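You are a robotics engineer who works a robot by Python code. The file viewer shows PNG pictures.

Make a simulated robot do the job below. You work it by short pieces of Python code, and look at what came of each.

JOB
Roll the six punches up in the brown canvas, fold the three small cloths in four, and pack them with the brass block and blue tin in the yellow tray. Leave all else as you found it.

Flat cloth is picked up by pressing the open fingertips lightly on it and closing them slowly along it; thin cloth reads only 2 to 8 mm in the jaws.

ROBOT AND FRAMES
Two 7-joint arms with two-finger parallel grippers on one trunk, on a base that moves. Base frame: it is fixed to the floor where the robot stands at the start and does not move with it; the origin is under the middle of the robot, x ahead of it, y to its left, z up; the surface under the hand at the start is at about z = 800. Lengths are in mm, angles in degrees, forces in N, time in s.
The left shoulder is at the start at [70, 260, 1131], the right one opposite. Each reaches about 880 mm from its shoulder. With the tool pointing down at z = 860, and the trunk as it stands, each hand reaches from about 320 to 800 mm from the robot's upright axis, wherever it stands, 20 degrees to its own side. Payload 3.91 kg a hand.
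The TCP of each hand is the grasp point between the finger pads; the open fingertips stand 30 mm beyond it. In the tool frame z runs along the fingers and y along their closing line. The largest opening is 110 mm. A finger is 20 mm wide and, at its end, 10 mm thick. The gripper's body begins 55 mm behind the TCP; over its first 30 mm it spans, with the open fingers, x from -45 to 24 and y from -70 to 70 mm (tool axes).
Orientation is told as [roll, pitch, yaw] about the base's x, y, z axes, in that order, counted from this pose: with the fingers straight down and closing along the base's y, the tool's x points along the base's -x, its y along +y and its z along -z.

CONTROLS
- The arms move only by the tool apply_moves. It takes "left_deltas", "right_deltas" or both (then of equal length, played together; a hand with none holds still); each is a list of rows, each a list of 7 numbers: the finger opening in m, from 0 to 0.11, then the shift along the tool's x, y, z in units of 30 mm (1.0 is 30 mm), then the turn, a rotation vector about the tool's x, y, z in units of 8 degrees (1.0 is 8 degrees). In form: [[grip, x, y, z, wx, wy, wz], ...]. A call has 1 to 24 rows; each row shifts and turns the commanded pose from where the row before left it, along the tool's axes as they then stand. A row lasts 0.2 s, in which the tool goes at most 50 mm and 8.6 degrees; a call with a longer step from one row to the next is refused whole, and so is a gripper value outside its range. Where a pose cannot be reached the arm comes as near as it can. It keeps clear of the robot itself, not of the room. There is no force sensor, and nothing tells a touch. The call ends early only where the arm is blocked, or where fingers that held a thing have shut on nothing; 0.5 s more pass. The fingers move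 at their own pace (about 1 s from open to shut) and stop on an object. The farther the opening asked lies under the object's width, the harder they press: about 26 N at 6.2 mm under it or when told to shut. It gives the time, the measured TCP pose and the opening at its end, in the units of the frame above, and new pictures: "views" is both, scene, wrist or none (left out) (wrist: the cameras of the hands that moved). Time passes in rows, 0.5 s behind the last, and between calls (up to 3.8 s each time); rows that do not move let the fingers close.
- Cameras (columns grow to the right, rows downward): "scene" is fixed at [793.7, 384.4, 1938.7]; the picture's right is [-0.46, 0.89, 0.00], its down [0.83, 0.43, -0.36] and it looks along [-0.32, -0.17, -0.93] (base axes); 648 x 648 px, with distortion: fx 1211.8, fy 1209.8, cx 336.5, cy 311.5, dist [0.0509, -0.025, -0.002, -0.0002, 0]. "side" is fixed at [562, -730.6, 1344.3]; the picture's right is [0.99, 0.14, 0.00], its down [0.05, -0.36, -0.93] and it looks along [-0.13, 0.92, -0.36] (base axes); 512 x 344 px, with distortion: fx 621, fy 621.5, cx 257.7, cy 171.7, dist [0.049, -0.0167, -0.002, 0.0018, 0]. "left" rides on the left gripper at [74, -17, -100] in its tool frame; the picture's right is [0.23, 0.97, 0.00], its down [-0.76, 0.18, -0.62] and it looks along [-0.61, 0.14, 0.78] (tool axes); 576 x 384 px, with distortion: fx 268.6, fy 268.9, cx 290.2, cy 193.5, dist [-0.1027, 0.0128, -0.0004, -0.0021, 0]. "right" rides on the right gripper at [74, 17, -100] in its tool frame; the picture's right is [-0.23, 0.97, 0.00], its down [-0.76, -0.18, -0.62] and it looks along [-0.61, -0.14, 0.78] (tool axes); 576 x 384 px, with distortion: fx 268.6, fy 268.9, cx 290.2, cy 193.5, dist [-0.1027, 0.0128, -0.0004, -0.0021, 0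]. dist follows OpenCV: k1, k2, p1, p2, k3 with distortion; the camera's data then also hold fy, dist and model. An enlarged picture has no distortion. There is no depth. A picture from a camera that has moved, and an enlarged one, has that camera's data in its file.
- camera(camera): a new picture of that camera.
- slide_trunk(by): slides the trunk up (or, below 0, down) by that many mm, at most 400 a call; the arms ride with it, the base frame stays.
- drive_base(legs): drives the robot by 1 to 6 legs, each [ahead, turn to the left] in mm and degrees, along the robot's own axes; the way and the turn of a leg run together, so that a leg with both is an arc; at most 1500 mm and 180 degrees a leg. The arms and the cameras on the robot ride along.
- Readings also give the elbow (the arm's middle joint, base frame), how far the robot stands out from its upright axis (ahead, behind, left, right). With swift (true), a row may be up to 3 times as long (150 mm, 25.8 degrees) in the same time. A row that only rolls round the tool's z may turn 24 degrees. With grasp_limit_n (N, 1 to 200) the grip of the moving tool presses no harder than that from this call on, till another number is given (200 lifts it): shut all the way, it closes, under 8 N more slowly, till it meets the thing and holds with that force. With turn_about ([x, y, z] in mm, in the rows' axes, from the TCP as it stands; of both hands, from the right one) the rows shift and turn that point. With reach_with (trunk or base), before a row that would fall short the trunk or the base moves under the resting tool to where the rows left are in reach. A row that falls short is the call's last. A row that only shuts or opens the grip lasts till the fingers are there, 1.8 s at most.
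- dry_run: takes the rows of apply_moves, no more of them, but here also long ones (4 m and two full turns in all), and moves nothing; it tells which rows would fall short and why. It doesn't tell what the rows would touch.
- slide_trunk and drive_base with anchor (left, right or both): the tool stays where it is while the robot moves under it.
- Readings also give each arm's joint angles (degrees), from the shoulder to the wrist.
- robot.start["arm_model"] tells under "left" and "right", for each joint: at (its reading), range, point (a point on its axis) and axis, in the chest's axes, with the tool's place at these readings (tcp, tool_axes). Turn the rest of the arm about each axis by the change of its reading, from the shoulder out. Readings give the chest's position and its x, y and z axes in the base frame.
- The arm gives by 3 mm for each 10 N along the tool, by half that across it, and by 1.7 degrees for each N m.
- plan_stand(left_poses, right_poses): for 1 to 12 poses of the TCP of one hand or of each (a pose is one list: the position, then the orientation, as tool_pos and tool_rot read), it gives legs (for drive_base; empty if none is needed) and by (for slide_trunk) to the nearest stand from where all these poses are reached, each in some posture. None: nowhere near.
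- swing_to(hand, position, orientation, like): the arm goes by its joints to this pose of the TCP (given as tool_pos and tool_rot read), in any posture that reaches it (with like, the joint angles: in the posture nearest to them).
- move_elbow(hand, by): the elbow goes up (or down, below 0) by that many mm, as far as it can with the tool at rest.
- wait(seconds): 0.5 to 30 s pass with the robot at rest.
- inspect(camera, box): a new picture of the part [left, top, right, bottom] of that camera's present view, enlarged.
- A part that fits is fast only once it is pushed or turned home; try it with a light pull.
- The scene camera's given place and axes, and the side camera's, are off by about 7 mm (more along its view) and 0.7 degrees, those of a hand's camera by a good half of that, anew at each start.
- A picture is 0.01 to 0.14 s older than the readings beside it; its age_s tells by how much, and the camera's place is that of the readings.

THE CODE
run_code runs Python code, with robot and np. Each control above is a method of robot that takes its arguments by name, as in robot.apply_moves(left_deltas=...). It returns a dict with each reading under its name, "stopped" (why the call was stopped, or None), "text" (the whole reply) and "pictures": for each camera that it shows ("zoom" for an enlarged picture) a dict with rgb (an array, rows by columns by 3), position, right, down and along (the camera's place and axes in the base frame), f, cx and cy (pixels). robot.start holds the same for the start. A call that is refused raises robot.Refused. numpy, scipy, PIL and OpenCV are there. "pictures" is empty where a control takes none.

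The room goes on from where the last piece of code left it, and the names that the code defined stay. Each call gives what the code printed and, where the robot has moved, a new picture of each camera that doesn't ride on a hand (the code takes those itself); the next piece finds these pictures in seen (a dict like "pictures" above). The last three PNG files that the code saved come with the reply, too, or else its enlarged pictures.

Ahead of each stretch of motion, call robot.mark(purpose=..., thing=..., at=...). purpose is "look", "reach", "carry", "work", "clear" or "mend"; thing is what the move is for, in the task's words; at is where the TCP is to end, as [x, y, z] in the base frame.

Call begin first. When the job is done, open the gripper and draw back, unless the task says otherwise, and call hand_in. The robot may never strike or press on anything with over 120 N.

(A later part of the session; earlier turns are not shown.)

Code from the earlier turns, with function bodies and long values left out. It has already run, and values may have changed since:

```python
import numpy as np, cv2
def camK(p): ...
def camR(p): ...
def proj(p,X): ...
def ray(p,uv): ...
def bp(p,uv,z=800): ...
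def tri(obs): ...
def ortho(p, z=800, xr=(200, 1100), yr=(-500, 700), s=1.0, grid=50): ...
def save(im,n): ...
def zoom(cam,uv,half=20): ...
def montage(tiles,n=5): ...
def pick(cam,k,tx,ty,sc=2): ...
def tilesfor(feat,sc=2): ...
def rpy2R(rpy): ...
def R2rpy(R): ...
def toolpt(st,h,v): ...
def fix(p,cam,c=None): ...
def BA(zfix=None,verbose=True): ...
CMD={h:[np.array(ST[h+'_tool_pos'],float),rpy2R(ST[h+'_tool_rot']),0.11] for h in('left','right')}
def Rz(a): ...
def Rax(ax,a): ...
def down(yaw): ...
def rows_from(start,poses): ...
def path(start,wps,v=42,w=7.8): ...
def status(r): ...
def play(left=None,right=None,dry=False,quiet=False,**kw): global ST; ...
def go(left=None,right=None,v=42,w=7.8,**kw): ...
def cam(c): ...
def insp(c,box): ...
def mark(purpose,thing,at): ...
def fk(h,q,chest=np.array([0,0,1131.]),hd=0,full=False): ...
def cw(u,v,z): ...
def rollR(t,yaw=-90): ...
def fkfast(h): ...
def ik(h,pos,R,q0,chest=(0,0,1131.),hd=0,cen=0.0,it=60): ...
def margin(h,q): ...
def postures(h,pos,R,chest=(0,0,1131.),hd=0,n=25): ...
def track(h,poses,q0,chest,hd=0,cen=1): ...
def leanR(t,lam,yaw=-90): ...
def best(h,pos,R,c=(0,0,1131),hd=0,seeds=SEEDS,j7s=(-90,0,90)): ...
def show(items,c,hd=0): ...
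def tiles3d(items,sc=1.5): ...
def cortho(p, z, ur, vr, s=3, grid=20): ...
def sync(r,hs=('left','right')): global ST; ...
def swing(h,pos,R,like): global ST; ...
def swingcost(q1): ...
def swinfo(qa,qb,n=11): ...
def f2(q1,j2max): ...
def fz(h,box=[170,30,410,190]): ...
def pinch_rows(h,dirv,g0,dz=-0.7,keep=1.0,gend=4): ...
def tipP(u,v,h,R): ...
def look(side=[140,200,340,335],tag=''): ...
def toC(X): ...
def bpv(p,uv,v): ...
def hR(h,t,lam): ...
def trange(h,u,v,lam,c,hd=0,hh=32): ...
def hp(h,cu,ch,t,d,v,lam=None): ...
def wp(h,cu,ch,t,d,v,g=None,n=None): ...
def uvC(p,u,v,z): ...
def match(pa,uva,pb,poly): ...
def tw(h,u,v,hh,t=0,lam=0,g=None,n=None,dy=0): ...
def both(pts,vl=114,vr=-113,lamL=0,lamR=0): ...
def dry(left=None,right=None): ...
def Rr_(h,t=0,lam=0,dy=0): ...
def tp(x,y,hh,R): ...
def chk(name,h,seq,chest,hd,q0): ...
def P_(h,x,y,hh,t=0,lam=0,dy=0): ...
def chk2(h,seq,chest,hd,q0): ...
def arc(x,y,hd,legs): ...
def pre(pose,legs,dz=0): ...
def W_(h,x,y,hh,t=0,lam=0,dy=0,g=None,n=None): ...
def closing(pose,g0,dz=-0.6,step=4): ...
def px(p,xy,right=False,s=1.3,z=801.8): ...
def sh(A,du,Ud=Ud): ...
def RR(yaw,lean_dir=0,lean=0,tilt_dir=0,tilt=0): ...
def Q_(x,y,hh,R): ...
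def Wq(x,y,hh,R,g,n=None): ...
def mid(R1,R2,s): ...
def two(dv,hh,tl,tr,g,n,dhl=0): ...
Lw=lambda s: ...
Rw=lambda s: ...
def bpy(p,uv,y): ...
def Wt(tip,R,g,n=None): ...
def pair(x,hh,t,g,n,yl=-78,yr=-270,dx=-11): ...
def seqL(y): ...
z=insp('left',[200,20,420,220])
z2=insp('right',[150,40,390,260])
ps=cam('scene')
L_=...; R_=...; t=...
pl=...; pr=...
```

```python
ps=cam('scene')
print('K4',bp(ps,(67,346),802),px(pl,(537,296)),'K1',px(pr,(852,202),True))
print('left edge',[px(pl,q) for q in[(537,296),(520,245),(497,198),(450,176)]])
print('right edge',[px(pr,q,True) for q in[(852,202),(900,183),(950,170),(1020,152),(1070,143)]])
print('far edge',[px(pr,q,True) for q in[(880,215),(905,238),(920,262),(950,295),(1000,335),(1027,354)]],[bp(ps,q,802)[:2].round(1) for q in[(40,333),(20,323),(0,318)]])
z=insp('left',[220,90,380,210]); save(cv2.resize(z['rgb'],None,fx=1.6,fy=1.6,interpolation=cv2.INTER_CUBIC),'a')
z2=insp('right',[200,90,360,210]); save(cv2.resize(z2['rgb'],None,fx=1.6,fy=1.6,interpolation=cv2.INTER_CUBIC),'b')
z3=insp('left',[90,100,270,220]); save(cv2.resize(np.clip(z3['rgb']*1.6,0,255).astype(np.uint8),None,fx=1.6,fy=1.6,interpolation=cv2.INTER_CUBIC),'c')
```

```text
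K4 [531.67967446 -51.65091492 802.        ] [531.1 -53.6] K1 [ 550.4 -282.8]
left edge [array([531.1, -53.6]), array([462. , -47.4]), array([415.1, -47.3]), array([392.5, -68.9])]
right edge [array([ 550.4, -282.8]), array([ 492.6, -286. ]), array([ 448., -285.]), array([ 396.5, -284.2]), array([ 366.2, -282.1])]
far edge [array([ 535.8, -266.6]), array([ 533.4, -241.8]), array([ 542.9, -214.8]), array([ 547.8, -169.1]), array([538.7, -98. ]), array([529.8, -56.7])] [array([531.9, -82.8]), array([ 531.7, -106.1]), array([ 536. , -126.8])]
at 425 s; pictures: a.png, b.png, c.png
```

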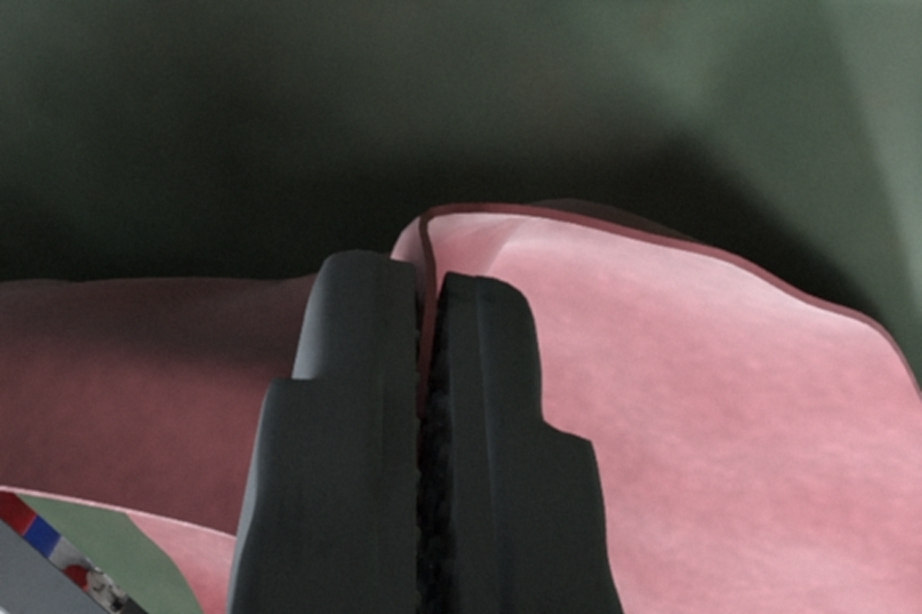

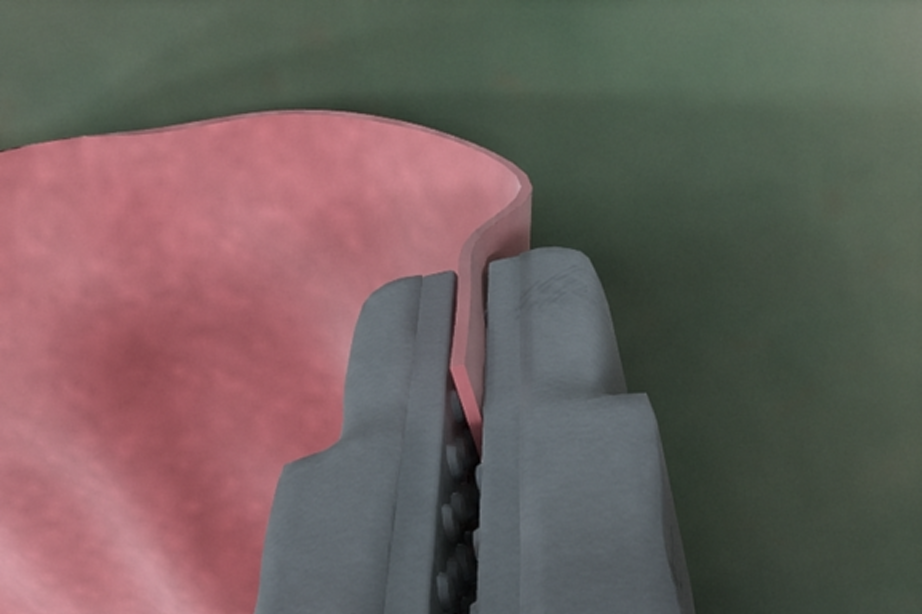

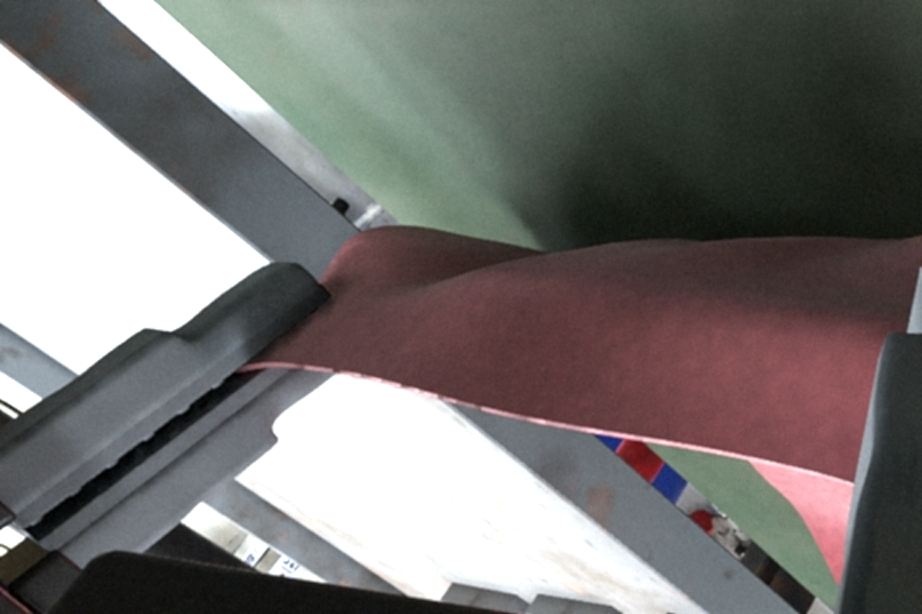

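```python
for yw in(-45,-35,-25,-15,-5):
    L_=[Wq(378,-64,88,RR(min(yw,-30),92,32),0,2),Wq(420,-64,100,RR(min(yw,-20),80,33),0,2),Wq(478,-63,68,RR(yw,60,38),0,3),Wq(517,-63,15,RR(yw,45,42),0,4)]
    R_=[Wq(365,-274,78,RR(88,-92,4,180,2),0,2),Wq(412,-273,90,RR(90,-90,4,0,12),0,2),Wq(470,-272,61,RR(90,-90,3,0,28),0,3),Wq(510,-272,14,RR(90,-90,2,0,42),0,4)]
    t=dry(left=L_,right=R_); print(yw,t[:400])
    if 'every row' in t: break
if 'every row' in t:
    mark('work','pink cloth',[531,-49,838])
    go(left=L_,right=R_)
    pl=cam('left'); pr=cam('right')
    save(cv2.resize(np.hstack([pl['rgb'],pr['rgb']]),None,fx=1.3,fy=1.3,interpolation=cv2.INTER_CUBIC),'c')
```

```text
-45 left hand would fall short: row 2, 3, 4, 5, 6, 7, 8, 9, 10, 11 (row 2: joint 4, 7 at its end (1 is at the shoulder); short by 10.0 mm and 1.0 degrees; another posture of the arm reaches the last pose; with reach_with the robot looks for a place from which the rows are in reach)
right hand would fall short: row 10, 11 (row 10: joint 3, 5 at its end (1 is at the shoulder); short by 15.0 mm and 3.0 d
-35 left hand would fall short: row 4, 5, 6, 7, 8, 9, 10, 11 (row 4: joint 4, 5, 7 at its end (1 is at the shoulder); short by 23.0 mm and 4.0 degrees; another posture of the arm reaches the last pose; with reach_with the robot looks for a place from which the rows are in reach)
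right hand would fall short: row 10, 11 (row 10: joint 3, 5 at its end (1 is at the shoulder); short by 15.0 mm and 3.0 degr
-25 left hand would fall short: row 5, 6, 7, 8, 9, 10, 11, 12 (row 5: joint 5, 7 at its end (1 is at the shoulder); short by 8.0 mm and 2.0 degrees; another posture of the arm reaches the last pose; with reach_with the robot looks for a place from which the rows are in reach)
right hand would fall short: row 10, 11 (row 10: joint 3, 5 at its end (1 is at the shoulder); short by 15.0 mm and 3.0 degrees
-15 left hand would fall short: row 6, 7, 8, 9, 10, 11, 12 (row 6: joint 7 at its end (1 is at the shoulder); short by 22.0 mm and 5.0 degrees; another posture of the arm reaches the last pose; with reach_with the robot looks for a place from which the rows are in reach)
right hand would fall short: row 10, 11 (row 10: joint 3, 5 at its end (1 is at the shoulder); short by 15.0 mm and 3.0 degrees; the
-5 left hand would fall short: row 6, 7, 8, 9, 10, 11, 12 (row 6: joint 7 at its end (1 is at the shoulder); short by 21.0 mm and 7.0 degrees; another posture of the arm reaches the last pose; with reach_with the robot looks for a place from which the rows are in reach)
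right hand would fall short: row 10, 11 (row 10: joint 3, 5 at its end (1 is at the shoulder); short by 15.0 mm and 3.0 degrees; the
at 425 s; pictures: scene, side
```

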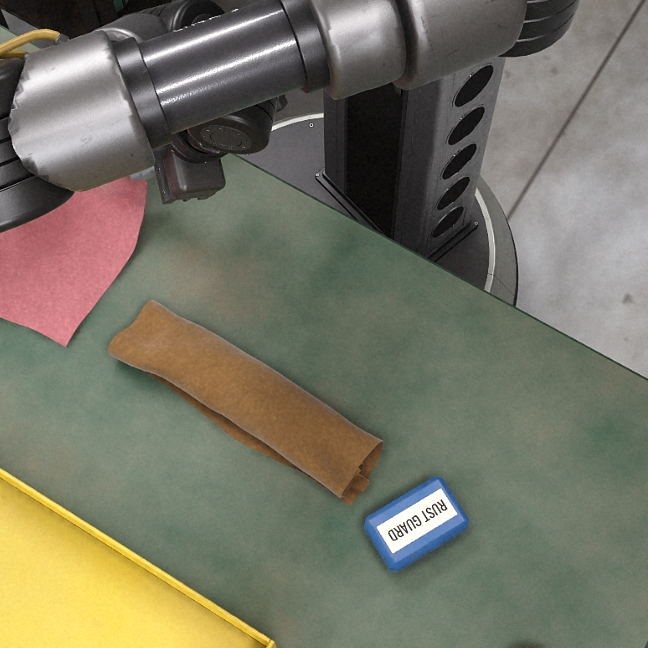

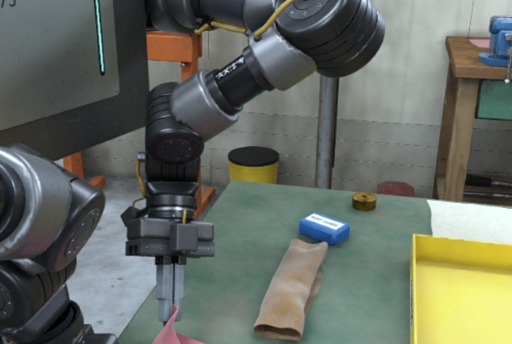

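```python
def LL(ys,ld,ln):
    return [Wq(378,-64,88,RR(ys[0],95,28),0,2),Wq(420,-64,100,RR(ys[1],(95+ld)/2+5,(28+ln)/2),0,2),Wq(478,-63,68,RR(ys[2],ld+5,ln),0,3),Wq(517,-63,12,RR(ys[3],ld,ln),0,4)]
def RRr(t): return [Wq(365,-274,78,RR(88,-92,4,180,2),0,2),Wq(412,-273,90,RR(90,-90,4,0,t*0.25),0,2),Wq(470,-272,61,RR(90,-90,3,0,t*0.65),0,3),Wq(510,-272,11,RR(90,-90,2,0,t),0,4)]
for t_ in(34,30,26,22):
    t=dry(right=RRr(t_)); print(t_,t[:120])
for ld,ln in((45,30),(45,20),(60,25),(20,20),(80,30)):
  for ys in([-30,-20,-15,-15],[-28,-12,-5,-5],[-25,-8,5,5],[-22,0,15,15]):
    t=dry(left=LL(ys,ld,ln)); print(ld,ln,ys,t[:110])
    if 'every row' in t: break
```

```text
34 right hand would fall short: row 11 (row 11: joint 3 at its end (1 is at the shoulder); short by 8.0 mm and 1.0 degrees;
30 every row is in reach
26 every row is in reach
22 every row is in reach
45 30 [-30, -20, -15, -15] left hand would fall short: row 10, 11, 12, 13 (row 10: joint 3, 7 at its end (1 is at the shoulder); short by
45 30 [-28, -12, -5, -5] every row is in reach
45 20 [-30, -20, -15, -15] every row is in reach
60 25 [-30, -20, -15, -15] left hand would fall short: row 10, 11, 12 (row 10: joint 3, 7 at its end (1 is at the shoulder); short by 18.
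60 25 [-28, -12, -5, -5] every row is in reach
20 20 [-30, -20, -15, -15] every row is in reach
80 30 [-30, -20, -15, -15] left hand would fall short: row 7, 8, 9, 10, 11, 12 (row 7: joint 7 at its end (1 is at the shoulder); short b
80 30 [-28, -12, -5, -5] left hand would fall short: row 12, 13 (row 12: joint 3, 7 at its end (1 is at the shoulder); short by 9.0 mm 
80 30 [-25, -8, 5, 5] every row is in reach
at 425 s; pictures: scene, side
```

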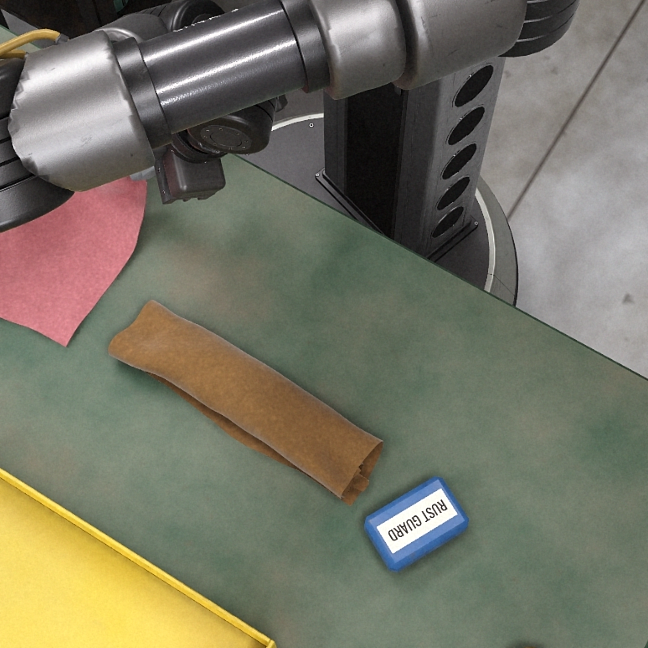

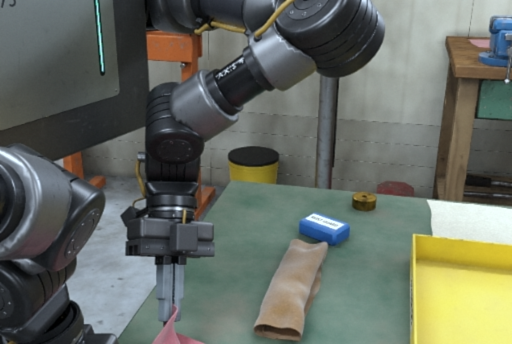

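```python
L_=LL([-30,-20,-15,-15],38,22); R_=RRr(28)
t=dry(left=L_,right=R_); print(t[:300])
if 'every row' in t:
    mark('work','pink cloth',[526,-56,841])
    go(left=L_,right=R_)
    pl=cam('left'); pr=cam('right')
    save(cv2.resize(np.hstack([pl['rgb'],pr['rgb']]),None,fx=1.3,fy=1.3,interpolation=cv2.INTER_CUBIC),'c')
```

```text
every row is in reach
left [525.5, -58.6, 841.5] [-17.6, 12.8, -16.9] gap 2.0 err [-0.4 -2.5  0.4] q [99.7, 8.6, -146.6, 103.6, -15.6, 9.4, -172.6]
right [522.2, -273.2, 838.9] [28.1, -1.8, 89.1] gap 2.0 err [-1.9 -0.2  0.1] q [87.3, -8.5, -139.4, 53.1, -68.9, 45.9, 38.0]
t 427.9 stopped None chest [89.2, 26.6, 1246.2]
at 428 s; pictures: scene, side, c.png
```

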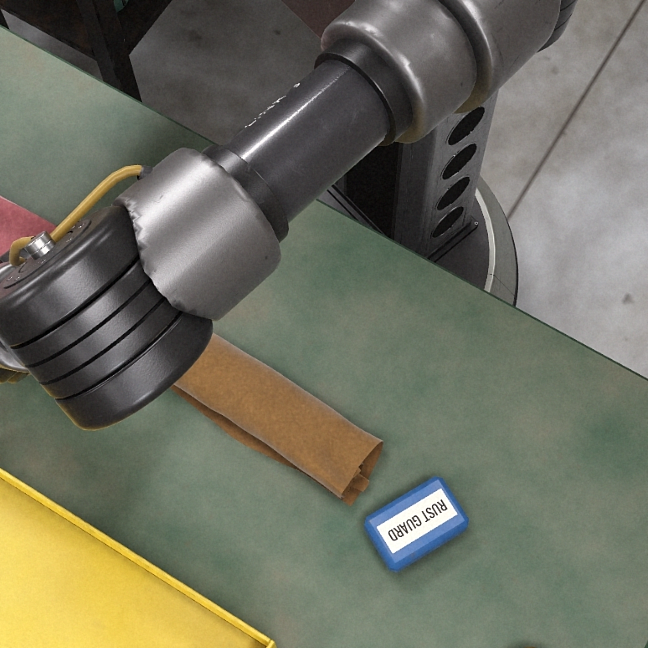

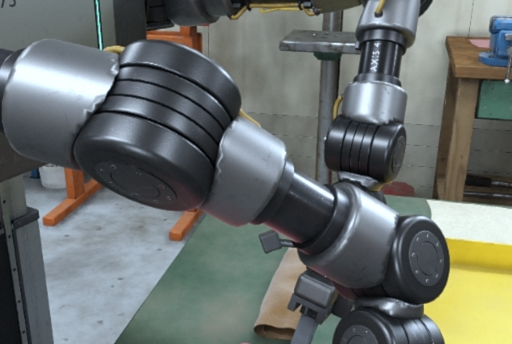

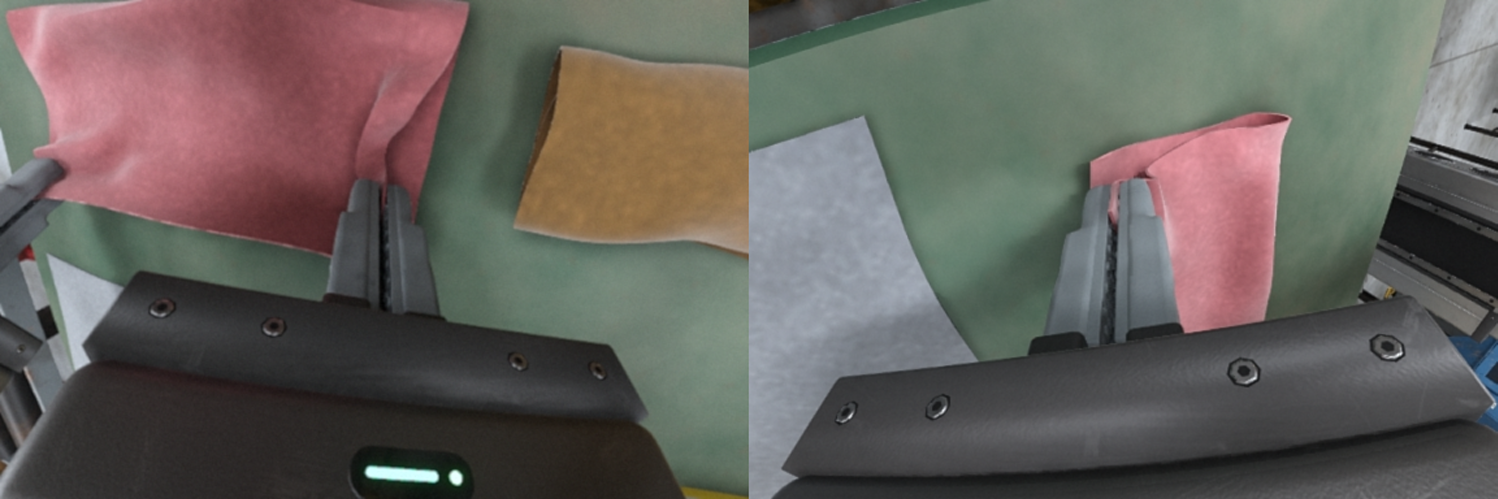

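```python
print('K1',px(pr,(1090,162),True),'spineR',px(pr,(1290,117),True,z=804),px(pr,(1277,200),True,z=804),px(pr,(1269,318),True,z=804))
print('spineL',px(pl,(468,3),z=804),'left edge',px(pl,(415,220)),px(pl,(440,110)),'spineR from left',px(pl,(8,8),z=804),'top edge',px(pl,(200,232),z=810))
z=insp('left',[230,0,400,210]); save(cv2.resize(z['rgb'],None,fx=1.6,fy=1.6,interpolation=cv2.INTER_CUBIC),'a')
z2=insp('right',[240,70,430,210]); save(cv2.resize(z2['rgb'],None,fx=1.6,fy=1.6,interpolation=cv2.INTER_CUBIC),'b')
```

```text
K1 [ 511.7 -287.8] spineR [ 402.2 -267.4] [ 409.7 -219. ] [ 410.4 -105.2]
spineL [436.8 -31.9] left edge [527.5 -49.8] [477.5 -41. ] spineR from left [ 411.  -295.3] top edge [ 540.8 -168.4]
at 428 s; pictures: a.png, b.png
```

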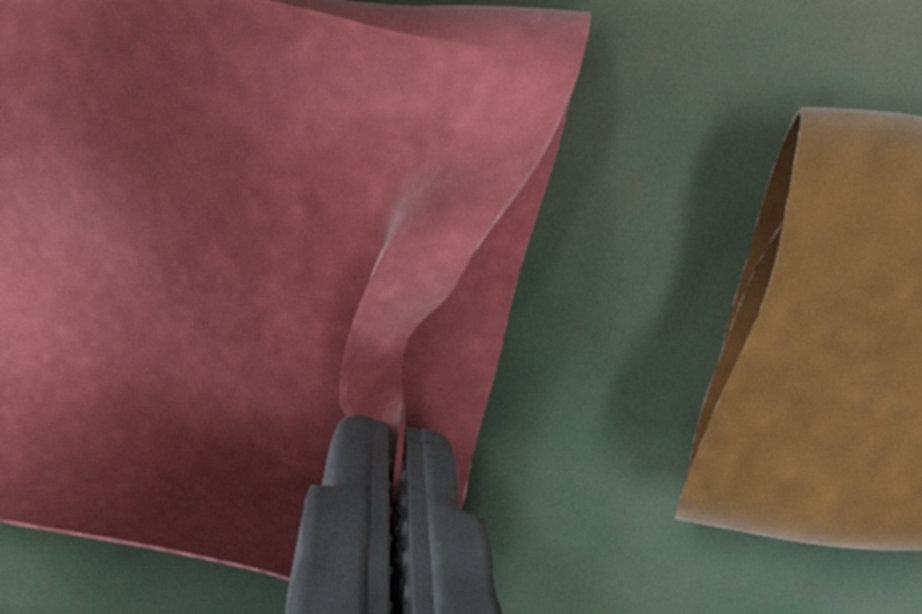

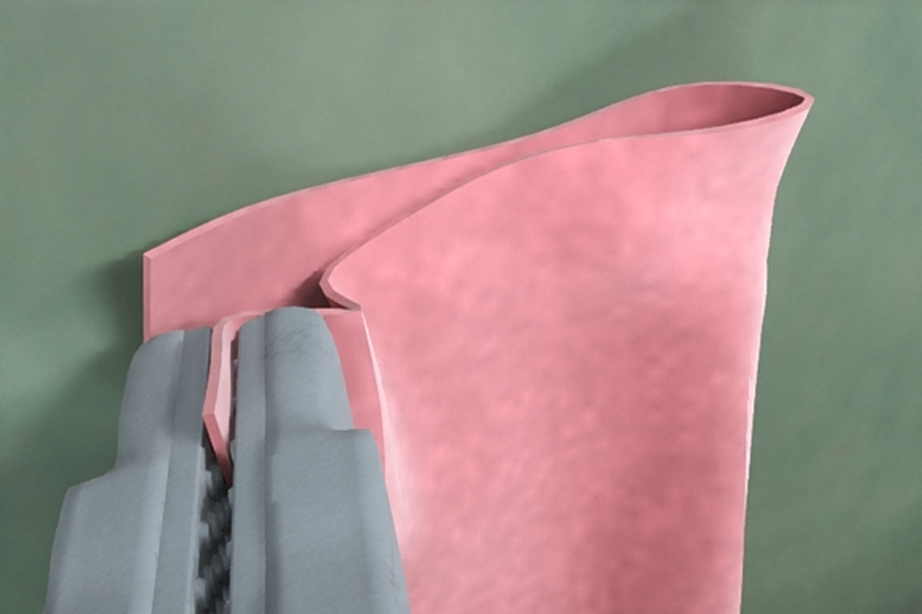

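```python
ps=cam('scene')
print([bp(ps,q,804)[:2].round(1) for q in[(0,197),(55,226)]])
ims=[ortho(p,z=805,xr=(370,590),yr=(-320,0),s=2.2,grid=20) for p in (pl,pr)]
save(np.hstack(ims),'a')
print(tri([(pl,(8/1.3,8/1.3)),(pr,(1290/1.3-576,117/1.3))]))
```

```text
[array([ 421.9, -199. ]), array([ 424.8, -130.8])]
(array([ 416.28371319, -275.00762506,  816.06542139]), [np.float64(0.0), np.float64(0.0)])
at 428 s; pictures: a.png
```

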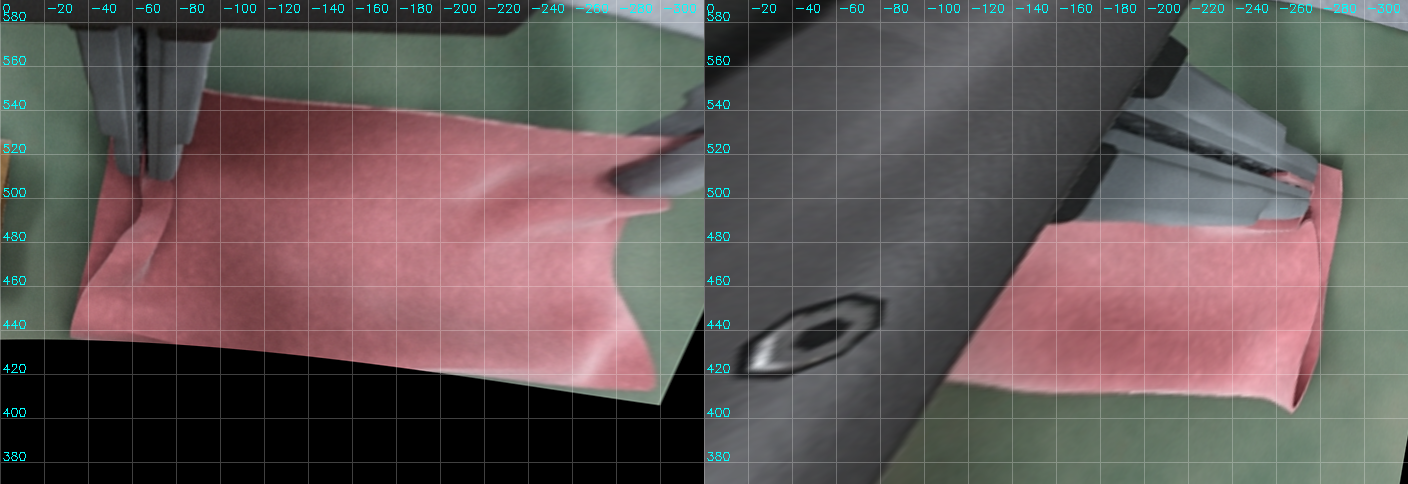

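```python
RL=CMD['left'][1]; RRt=CMD['right'][1]
L_=[Wq(518,-60,12,RL,0,2),Wq(519,-59,15,RL,22,3),Wq(533,-47,24,RR(-8,38,18),28,3),Wq(525,-55,85,RR(10,38,10),40,3)]
R_=[Wq(514,-276,11,RRt,0,2),Wq(515,-277,15,RRt,22,3),Wq(538,-279,26,RR(90,-90,2,0,20),28,3),Wq(528,-275,90,RR(95,-90,2,0,8),40,3)]
t=dry(left=L_,right=R_); print(t[:300])
if 'every row' in t:
    mark('clear','pink cloth',[528,-52,916])
    go(left=L_,right=R_)
    pl=cam('left'); pr=cam('right')
    save(cv2.resize(np.hstack([pl['rgb'],pr['rgb']]),None,fx=1.3,fy=1.3,interpolation=cv2.INTER_CUBIC),'c')
    save(np.hstack([ortho(p,z=805,xr=(370,590),yr=(-320,0),s=2.2,grid=20) for p in (pl,pr)]),'a')
```

```text
left hand would fall short: row 2 (row 2: joint 3, 7 at its end (1 is at the shoulder); short by 4.0 mm and 1.0 degrees; another posture of the arm reaches the last pose; with reach_with the robot looks for a place from which the rows are in reach)
at 428 s; pictures: scene, side
```

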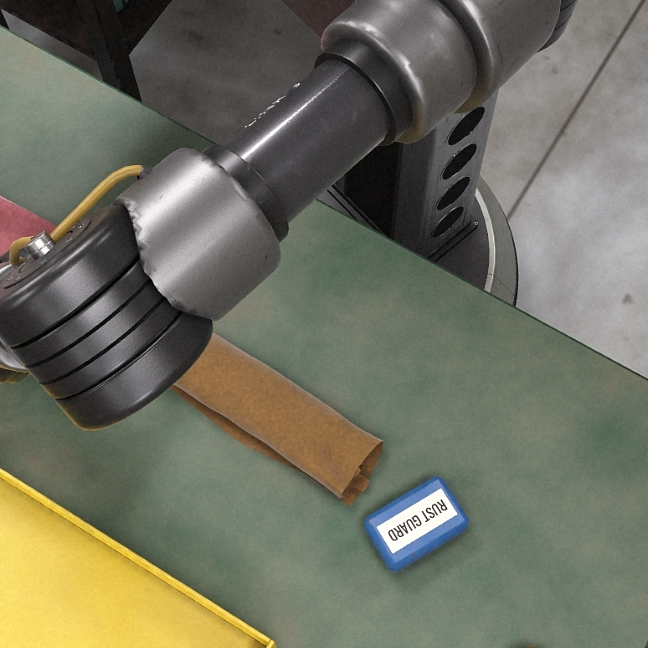

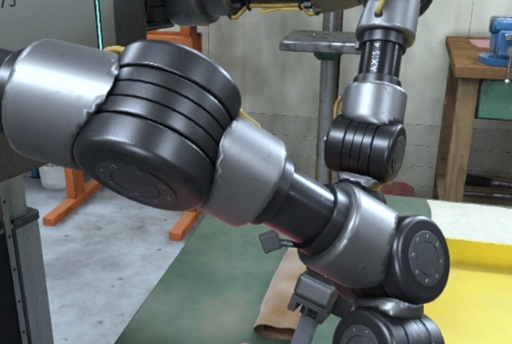

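```python
RL=RR(-10,38,22)
L_=[Wq(518,-60,12,RL,0,2),Wq(519,-59,15,RL,22,3),Wq(533,-47,24,RR(-6,38,18),28,3),Wq(505,-75,95,RR(-2,38,4),44,3)]
R_=[Wq(514,-276,11,RRt,0,2),Wq(515,-277,15,RRt,22,3),Wq(538,-279,26,RR(90,-90,2,0,20),28,3),Wq(535,-270,95,RR(108,-90,2,0,12),40,3)]
t=dry(left=L_,right=R_); print(t[:300])
if 'every row' in t:
    mark('clear','pink cloth',[506,-74,926])
    go(left=L_,right=R_)
    pl=cam('left'); pr=cam('right')
    save(cv2.resize(np.hstack([pl['rgb'],pr['rgb']]),None,fx=1.3,fy=1.3,interpolation=cv2.INTER_CUBIC),'c')
    save(np.hstack([ortho(p,z=805,xr=(370,590),yr=(-320,0),s=2.2,grid=20) for p in (pl,pr)]),'a')
```

```text
every row is in reach
left [507.9, -74.0, 924.9] [-2.4, 3.1, -2.1] gap 44.5 err [ 1.3 -0.3 -1.3] q [107.1, 4.0, -127.5, 113.2, -46.8, 3.8, -145.7]
right [538.1, -272.3, 926.0] [11.0, -5.8, 107.0] gap 40.5 err [-3.1 -1.3  0.4] q [100.9, 4.9, -125.5, 81.6, -62.6, 26.8, 36.4]
t 432.0 stopped None chest [89.6, 26.6, 1245.0]
at 432 s; pictures: scene, side, c.png, a.png
```

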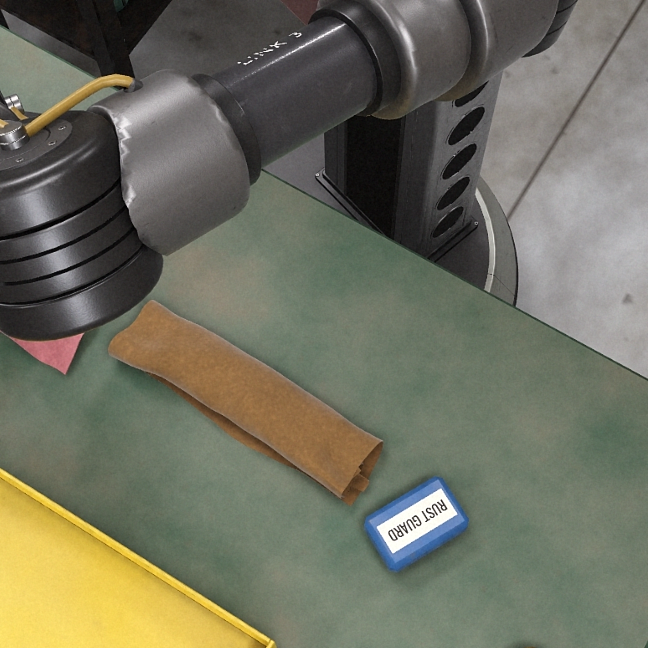

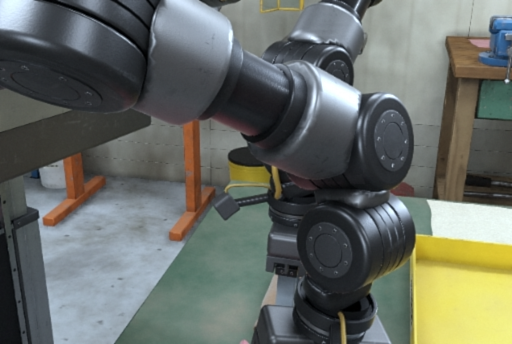

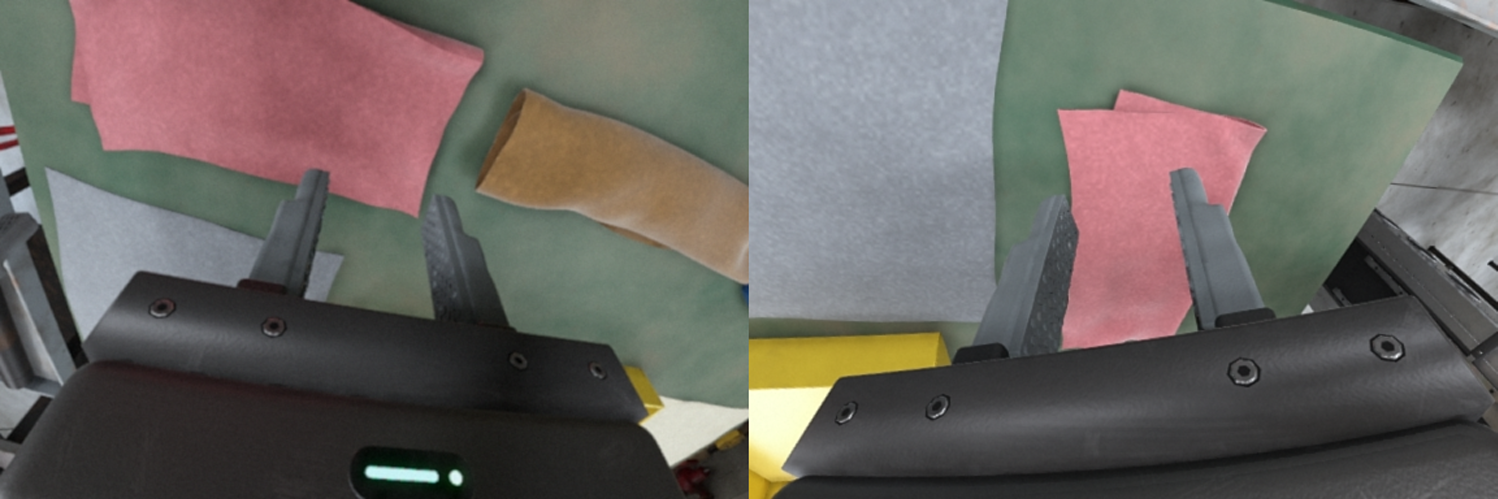

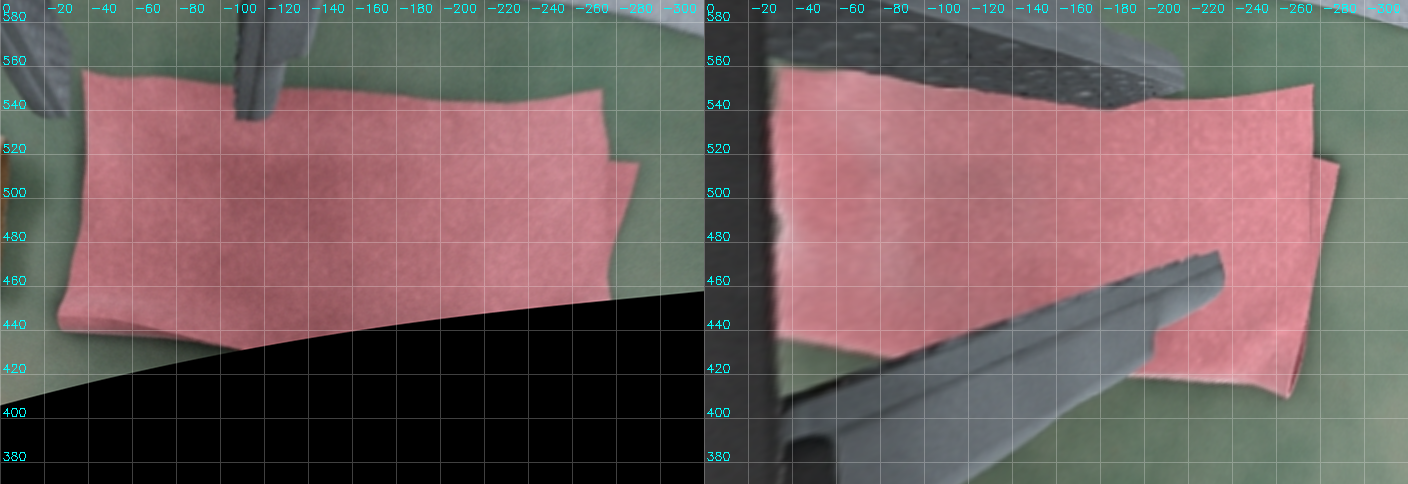

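```python
ud=np.array([np.cos(np.radians(-5)),np.sin(np.radians(-5))])
RLi=RR(85,85,6); RRi=RR(85,-95,5)
cL=np.array([485,-70.]); cR=np.array([468,-241.])
L_=[Wq(490,-70,50,RR(55,85,5),44,7),Wq(*cL,16,RLi,44,4),Wq(*cL,1.2,RLi,44,3)]
R_=[Wq(490,-256,60,RR(90,-95,5),44,7),Wq(*cR,16,RRi,44,4),Wq(*cR,1.2,RRi,44,3)]
for k in range(1,8):
    L_.append(Wq(*(cL-ud*2*k),0.8,RLi,44-4*k,1)); R_.append(Wq(*(cR-ud*2*k),0.8,RRi,44-4*k,1))
t=dry(left=L_,right=R_); print(t[:300])
if 'every row' in t:
    mark('mend','pink cloth',[471,-66,832])
    go(left=L_,right=R_)
    pl=cam('left'); pr=cam('right')
    save(cv2.resize(np.hstack([pl['rgb'],pr['rgb']]),None,fx=1.3,fy=1.3,interpolation=cv2.INTER_CUBIC),'c')
```

```text
every row is in reach
left [472.3, -66.4, 833.1] [-0.5, 5.9, 85.2] gap 16.0 err [ 1.  -0.7  1.2] q [89.3, 4.9, -124.9, 112.7, -52.3, -16.8, -60.1]
right [450.0, -243.7, 833.4] [-0.1, -4.9, 84.8] gap 15.3 err [-3.8 -1.3  1.4] q [88.3, 15.8, -121.8, 106.9, -54.5, -9.1, 71.2]
t 437.0 stopped None chest [88.6, 26.7, 1248.2]
at 437 s; pictures: scene, side, c.png
```

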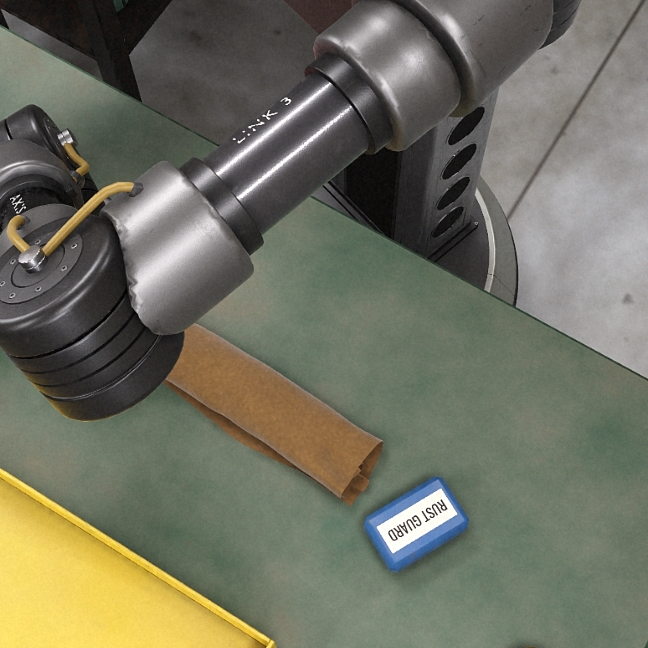

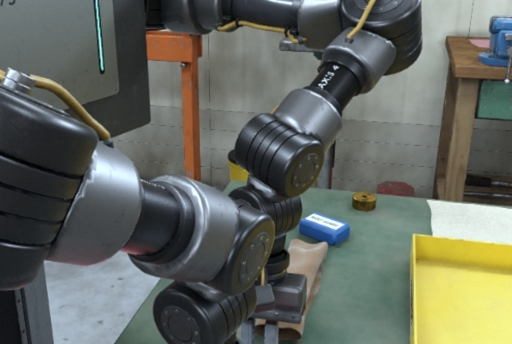

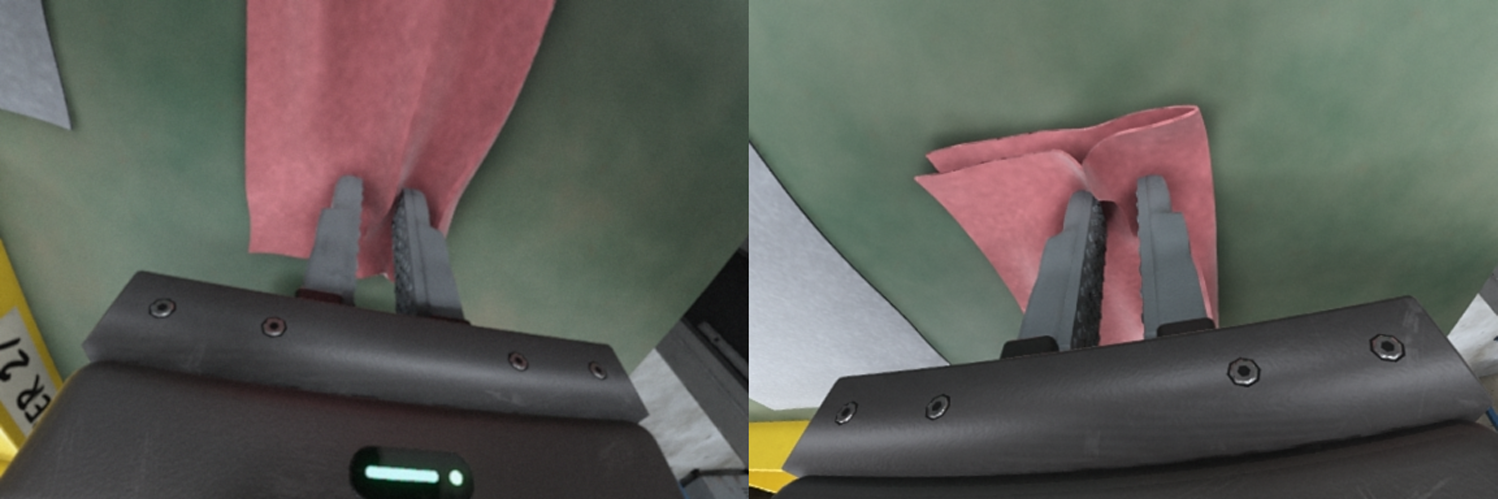

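```python
print('K3',px(pl,(250,251),z=803),'edge',px(pl,(247,150),z=803),px(pl,(247,10),z=803),'K2',px(pr,(914,178),True,z=806),'K1',px(pr,(926,156),True,z=804),'spine',px(pl,(553,3),z=808),px(pl,(455,210),z=808),px(pr,(1198,106),True,z=815))
z=insp('left',[170,100,380,250]); save(cv2.resize(z['rgb'],None,fx=1.6,fy=1.6,interpolation=cv2.INTER_CUBIC),'a')
```

```text
K3 [530.5 -34.4] edge [529.6 -85. ] [ 528.5 -136.5] K2 [ 520.7 -279.4] K1 [ 511.3 -284.8] spine [ 423.4 -155.2] [438.  -72.2] [ 413.4 -274.3]
at 437 s; pictures: a.png
```

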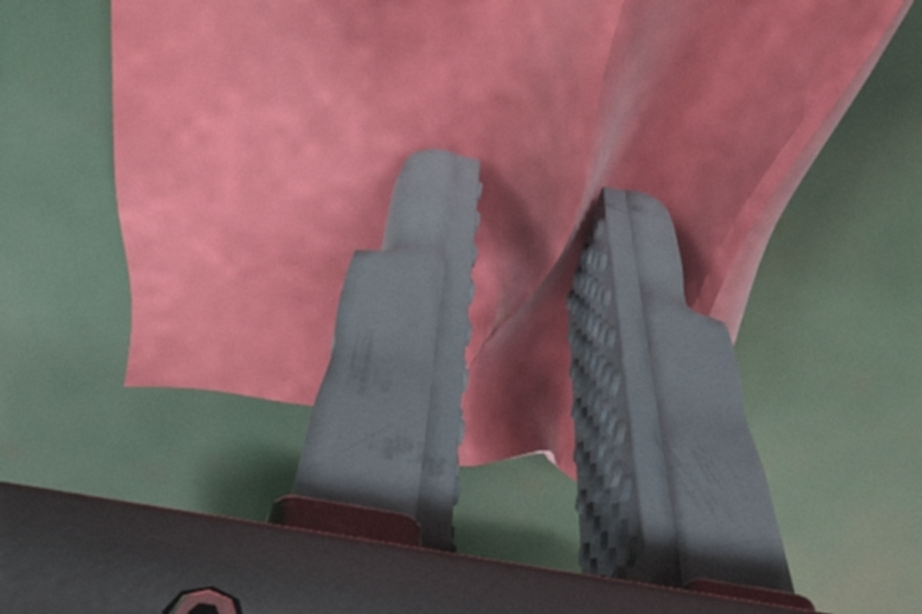

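```python
L_=[];R_=[]
for k in range(1,8):
    L_.append(Wq(*(cL-ud*(14+2*k)),0.8,RLi,16+4*k,1)); R_.append(Wq(*(cR-ud*(14+2*k)),0.8,RRi,16+4*k,1))
eL=cL-ud*28; eR=cR-ud*28
L_+=[Wq(*eL,0.8,RLi,44,2),Wq(*eL,25,RLi,44,2),Wq(eL[0]-5,eL[1]-5,95,RR(45,130,6),50,5)]
R_+=[Wq(*eR,0.8,RRi,44,2),Wq(*eR,25,RRi,44,2),Wq(eR[0]+50,eR[1]-10,95,RR(122,-50,8),44,5)]
t=dry(left=L_,right=R_); print(t[:300])
if 'every row' in t:
    mark('mend','pink cloth',[450,-70,926])
    go(left=L_,right=R_)
    pl=cam('left'); pr=cam('right')
    save(cv2.resize(np.hstack([pl['rgb'],pr['rgb']]),None,fx=1.3,fy=1.3,interpolation=cv2.INTER_CUBIC),'c')
    save(np.hstack([ortho(p,z=805,xr=(370,590),yr=(-320,0),s=2.2,grid=20) for p in (pl,pr)]),'a')
```

```text
every row is in reach
left [450.5, -71.1, 924.8] [-5.9, 0.4, 45.1] gap 50.0 err [ 0.4 -0.9 -1.3] q [104.0, -1.2, -121.2, 124.6, -56.6, -11.0, -82.7]
right [490.8, -252.5, 926.2] [1.2, -8.0, 121.6] gap 43.5 err [-2.  -0.7  0.2] q [101.5, 13.5, -121.6, 101.9, -56.1, 12.7, 33.6]
t 441.7 stopped None chest [89.0, 26.4, 1246.8]
at 442 s; pictures: scene, side, c.png, a.png
```

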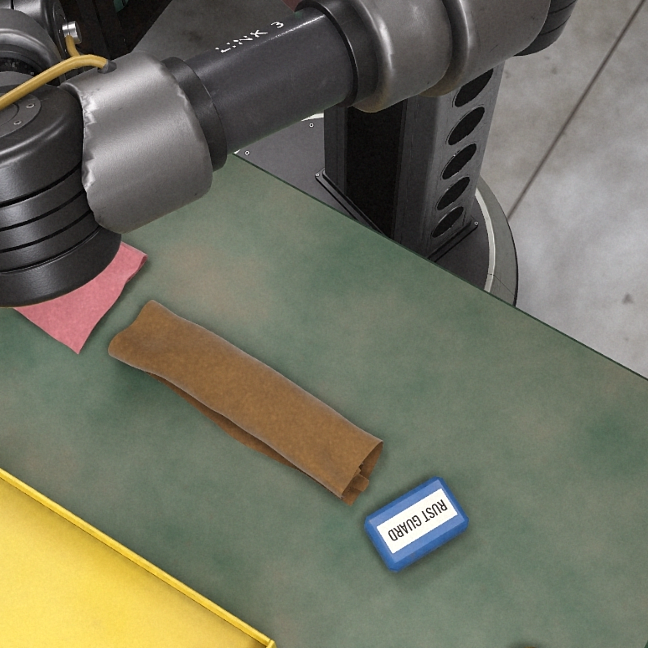

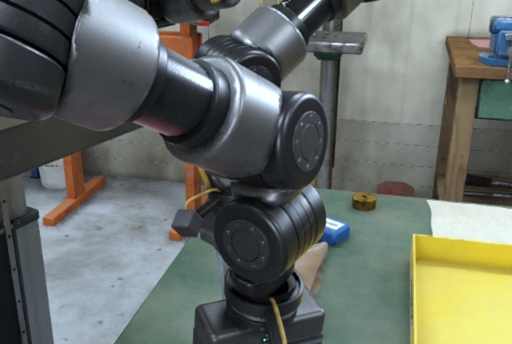

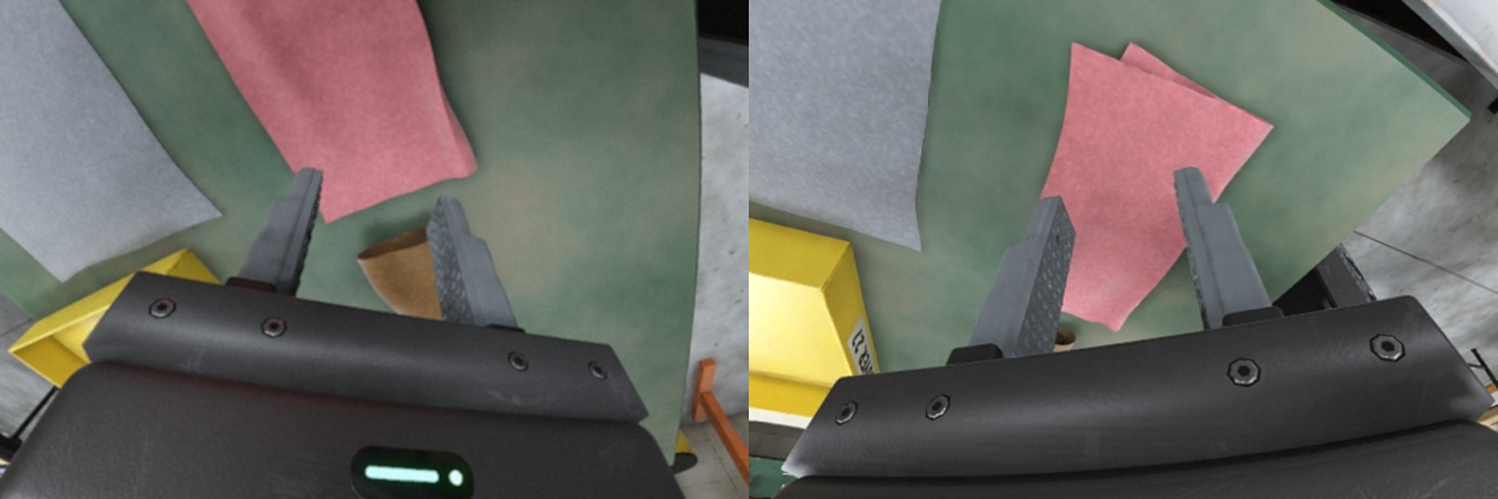

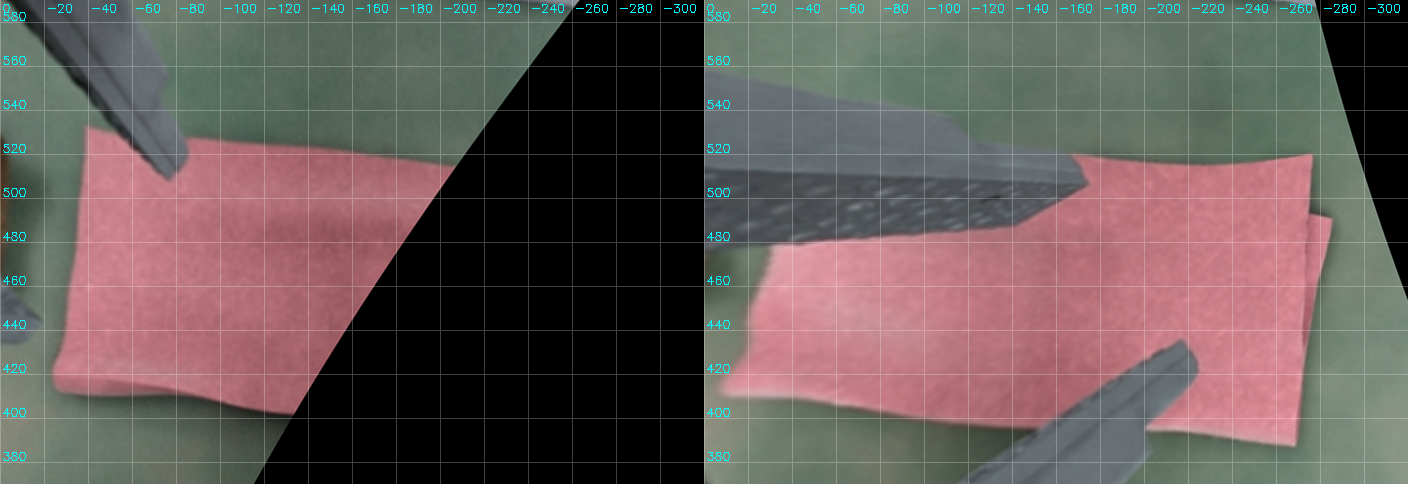

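```python
vd=np.array([-ud[1],ud[0]])
RLi=RR(-5); RRi=RR(175)
cL=np.array([518,-68.]); cR=np.array([506.5,-245.5])
g0=42
L_=[Wq(505,-68,55,RR(10),g0,5),Wq(*cL,16,RLi,g0,3),Wq(*cL,-0.5,RLi,g0,3)]
R_=[Wq(502,-248,55,RR(160),g0,5),Wq(*cR,16,RRi,g0,3),Wq(*cR,-0.5,RRi,g0,3)]
for k in range(1,9):
    L_.append(Wq(*(cL-vd*2*k),-1.2,RLi,g0-4*k,1)); R_.append(Wq(*(cR+vd*2*k),-1.2,RRi,g0-4*k,1))
L_+=[Wq(*(cL-vd*19),-1.2,RLi,0,1),Wq(*(cL-vd*19.5),-1.2,RLi,0,1)]; R_+=[Wq(*(cR+vd*19),-1.2,RRi,0,1),Wq(*(cR+vd*19.5),-1.2,RRi,0,1)]
print(np.linalg.norm(L_[-1][0]-R_[-1][0]))
t=dry(left=L_,right=R_); print(t[:400])
```

```text
138.88486491938252
every row is in reach
at 442 s; pictures: scene, side
```

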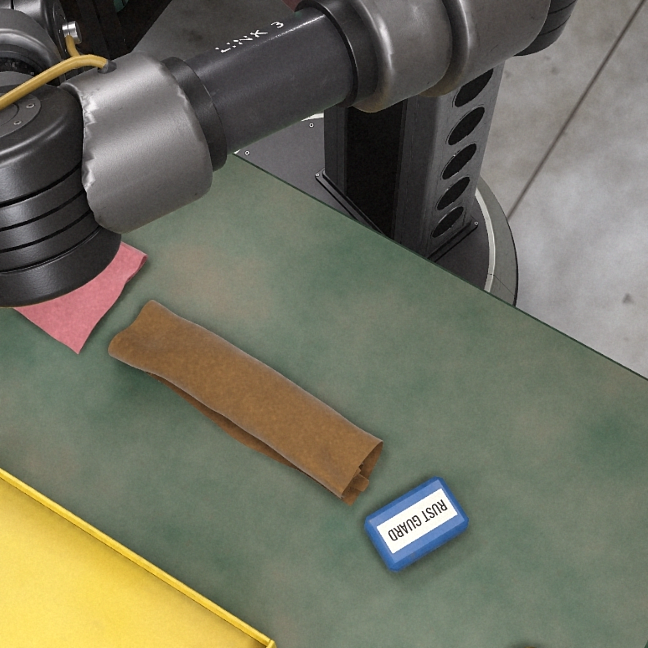

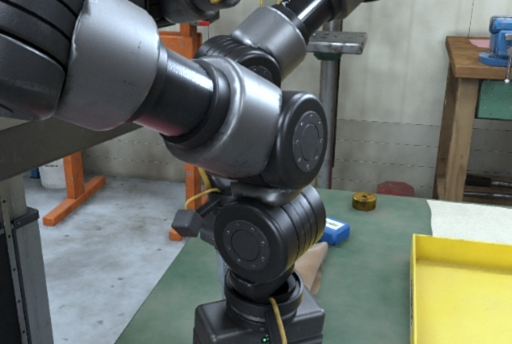

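```python
cL=np.array([518,-66.]); cR=np.array([506.5,-248])
L_=[Wq(505,-66,55,RR(10),g0,5),Wq(*cL,16,RLi,g0,3),Wq(*cL,-0.5,RLi,g0,3)]
R_=[Wq(502,-250,55,RR(160),g0,5),Wq(*cR,16,RRi,g0,3),Wq(*cR,-0.5,RRi,g0,3)]
ln=[0,0,0.5,1,1.5,2,3,4]
for k in range(1,9):
    L_.append(Wq(*(cL-vd*1.9*k),-1.2,RR(-5,85,ln[k-1]),g0-4*k,1)); R_.append(Wq(*(cR+vd*1.9*k),-1.2,RR(175,-95,ln[k-1]),g0-4*k,1))
L_+=[Wq(*(cL-vd*17.5),-1,RR(-5,85,5),0,1),Wq(*(cL-vd*18),-1,RR(-5,85,5),0,1)]; R_+=[Wq(*(cR+vd*17.5),-1,RR(175,-95,5),0,1),Wq(*(cR+vd*18),-1,RR(175,-95,5),0,1)]
t=dry(left=L_,right=R_); print(t[:400])
if 'every row' in t:
    mark('mend','pink cloth',[517,-82,830])
    go(left=L_,right=R_)
    pl=cam('left'); pr=cam('right')
    save(cv2.resize(np.hstack([pl['rgb'],pr['rgb']]),None,fx=1.3,fy=1.3,interpolation=cv2.INTER_CUBIC),'c')
```

```text
every row is in reach
left [517.1, -80.9, 833.1] [-4.7, 0.0, -5.2] gap 3.4 err [0.4 0.4 2.9] q [92.9, 3.8, -129.2, 104.1, -46.9, -7.8, -156.7]
right [505.8, -234.1, 832.8] [-4.5, -0.3, 174.7] gap 2.7 err [-2.  -1.4  2.6] q [88.8, 10.0, -121.7, 93.8, -54.2, -1.0, -23.5]
t 446.6 stopped None chest [87.5, 27.2, 1246.6]
at 447 s; pictures: scene, side, c.png
```

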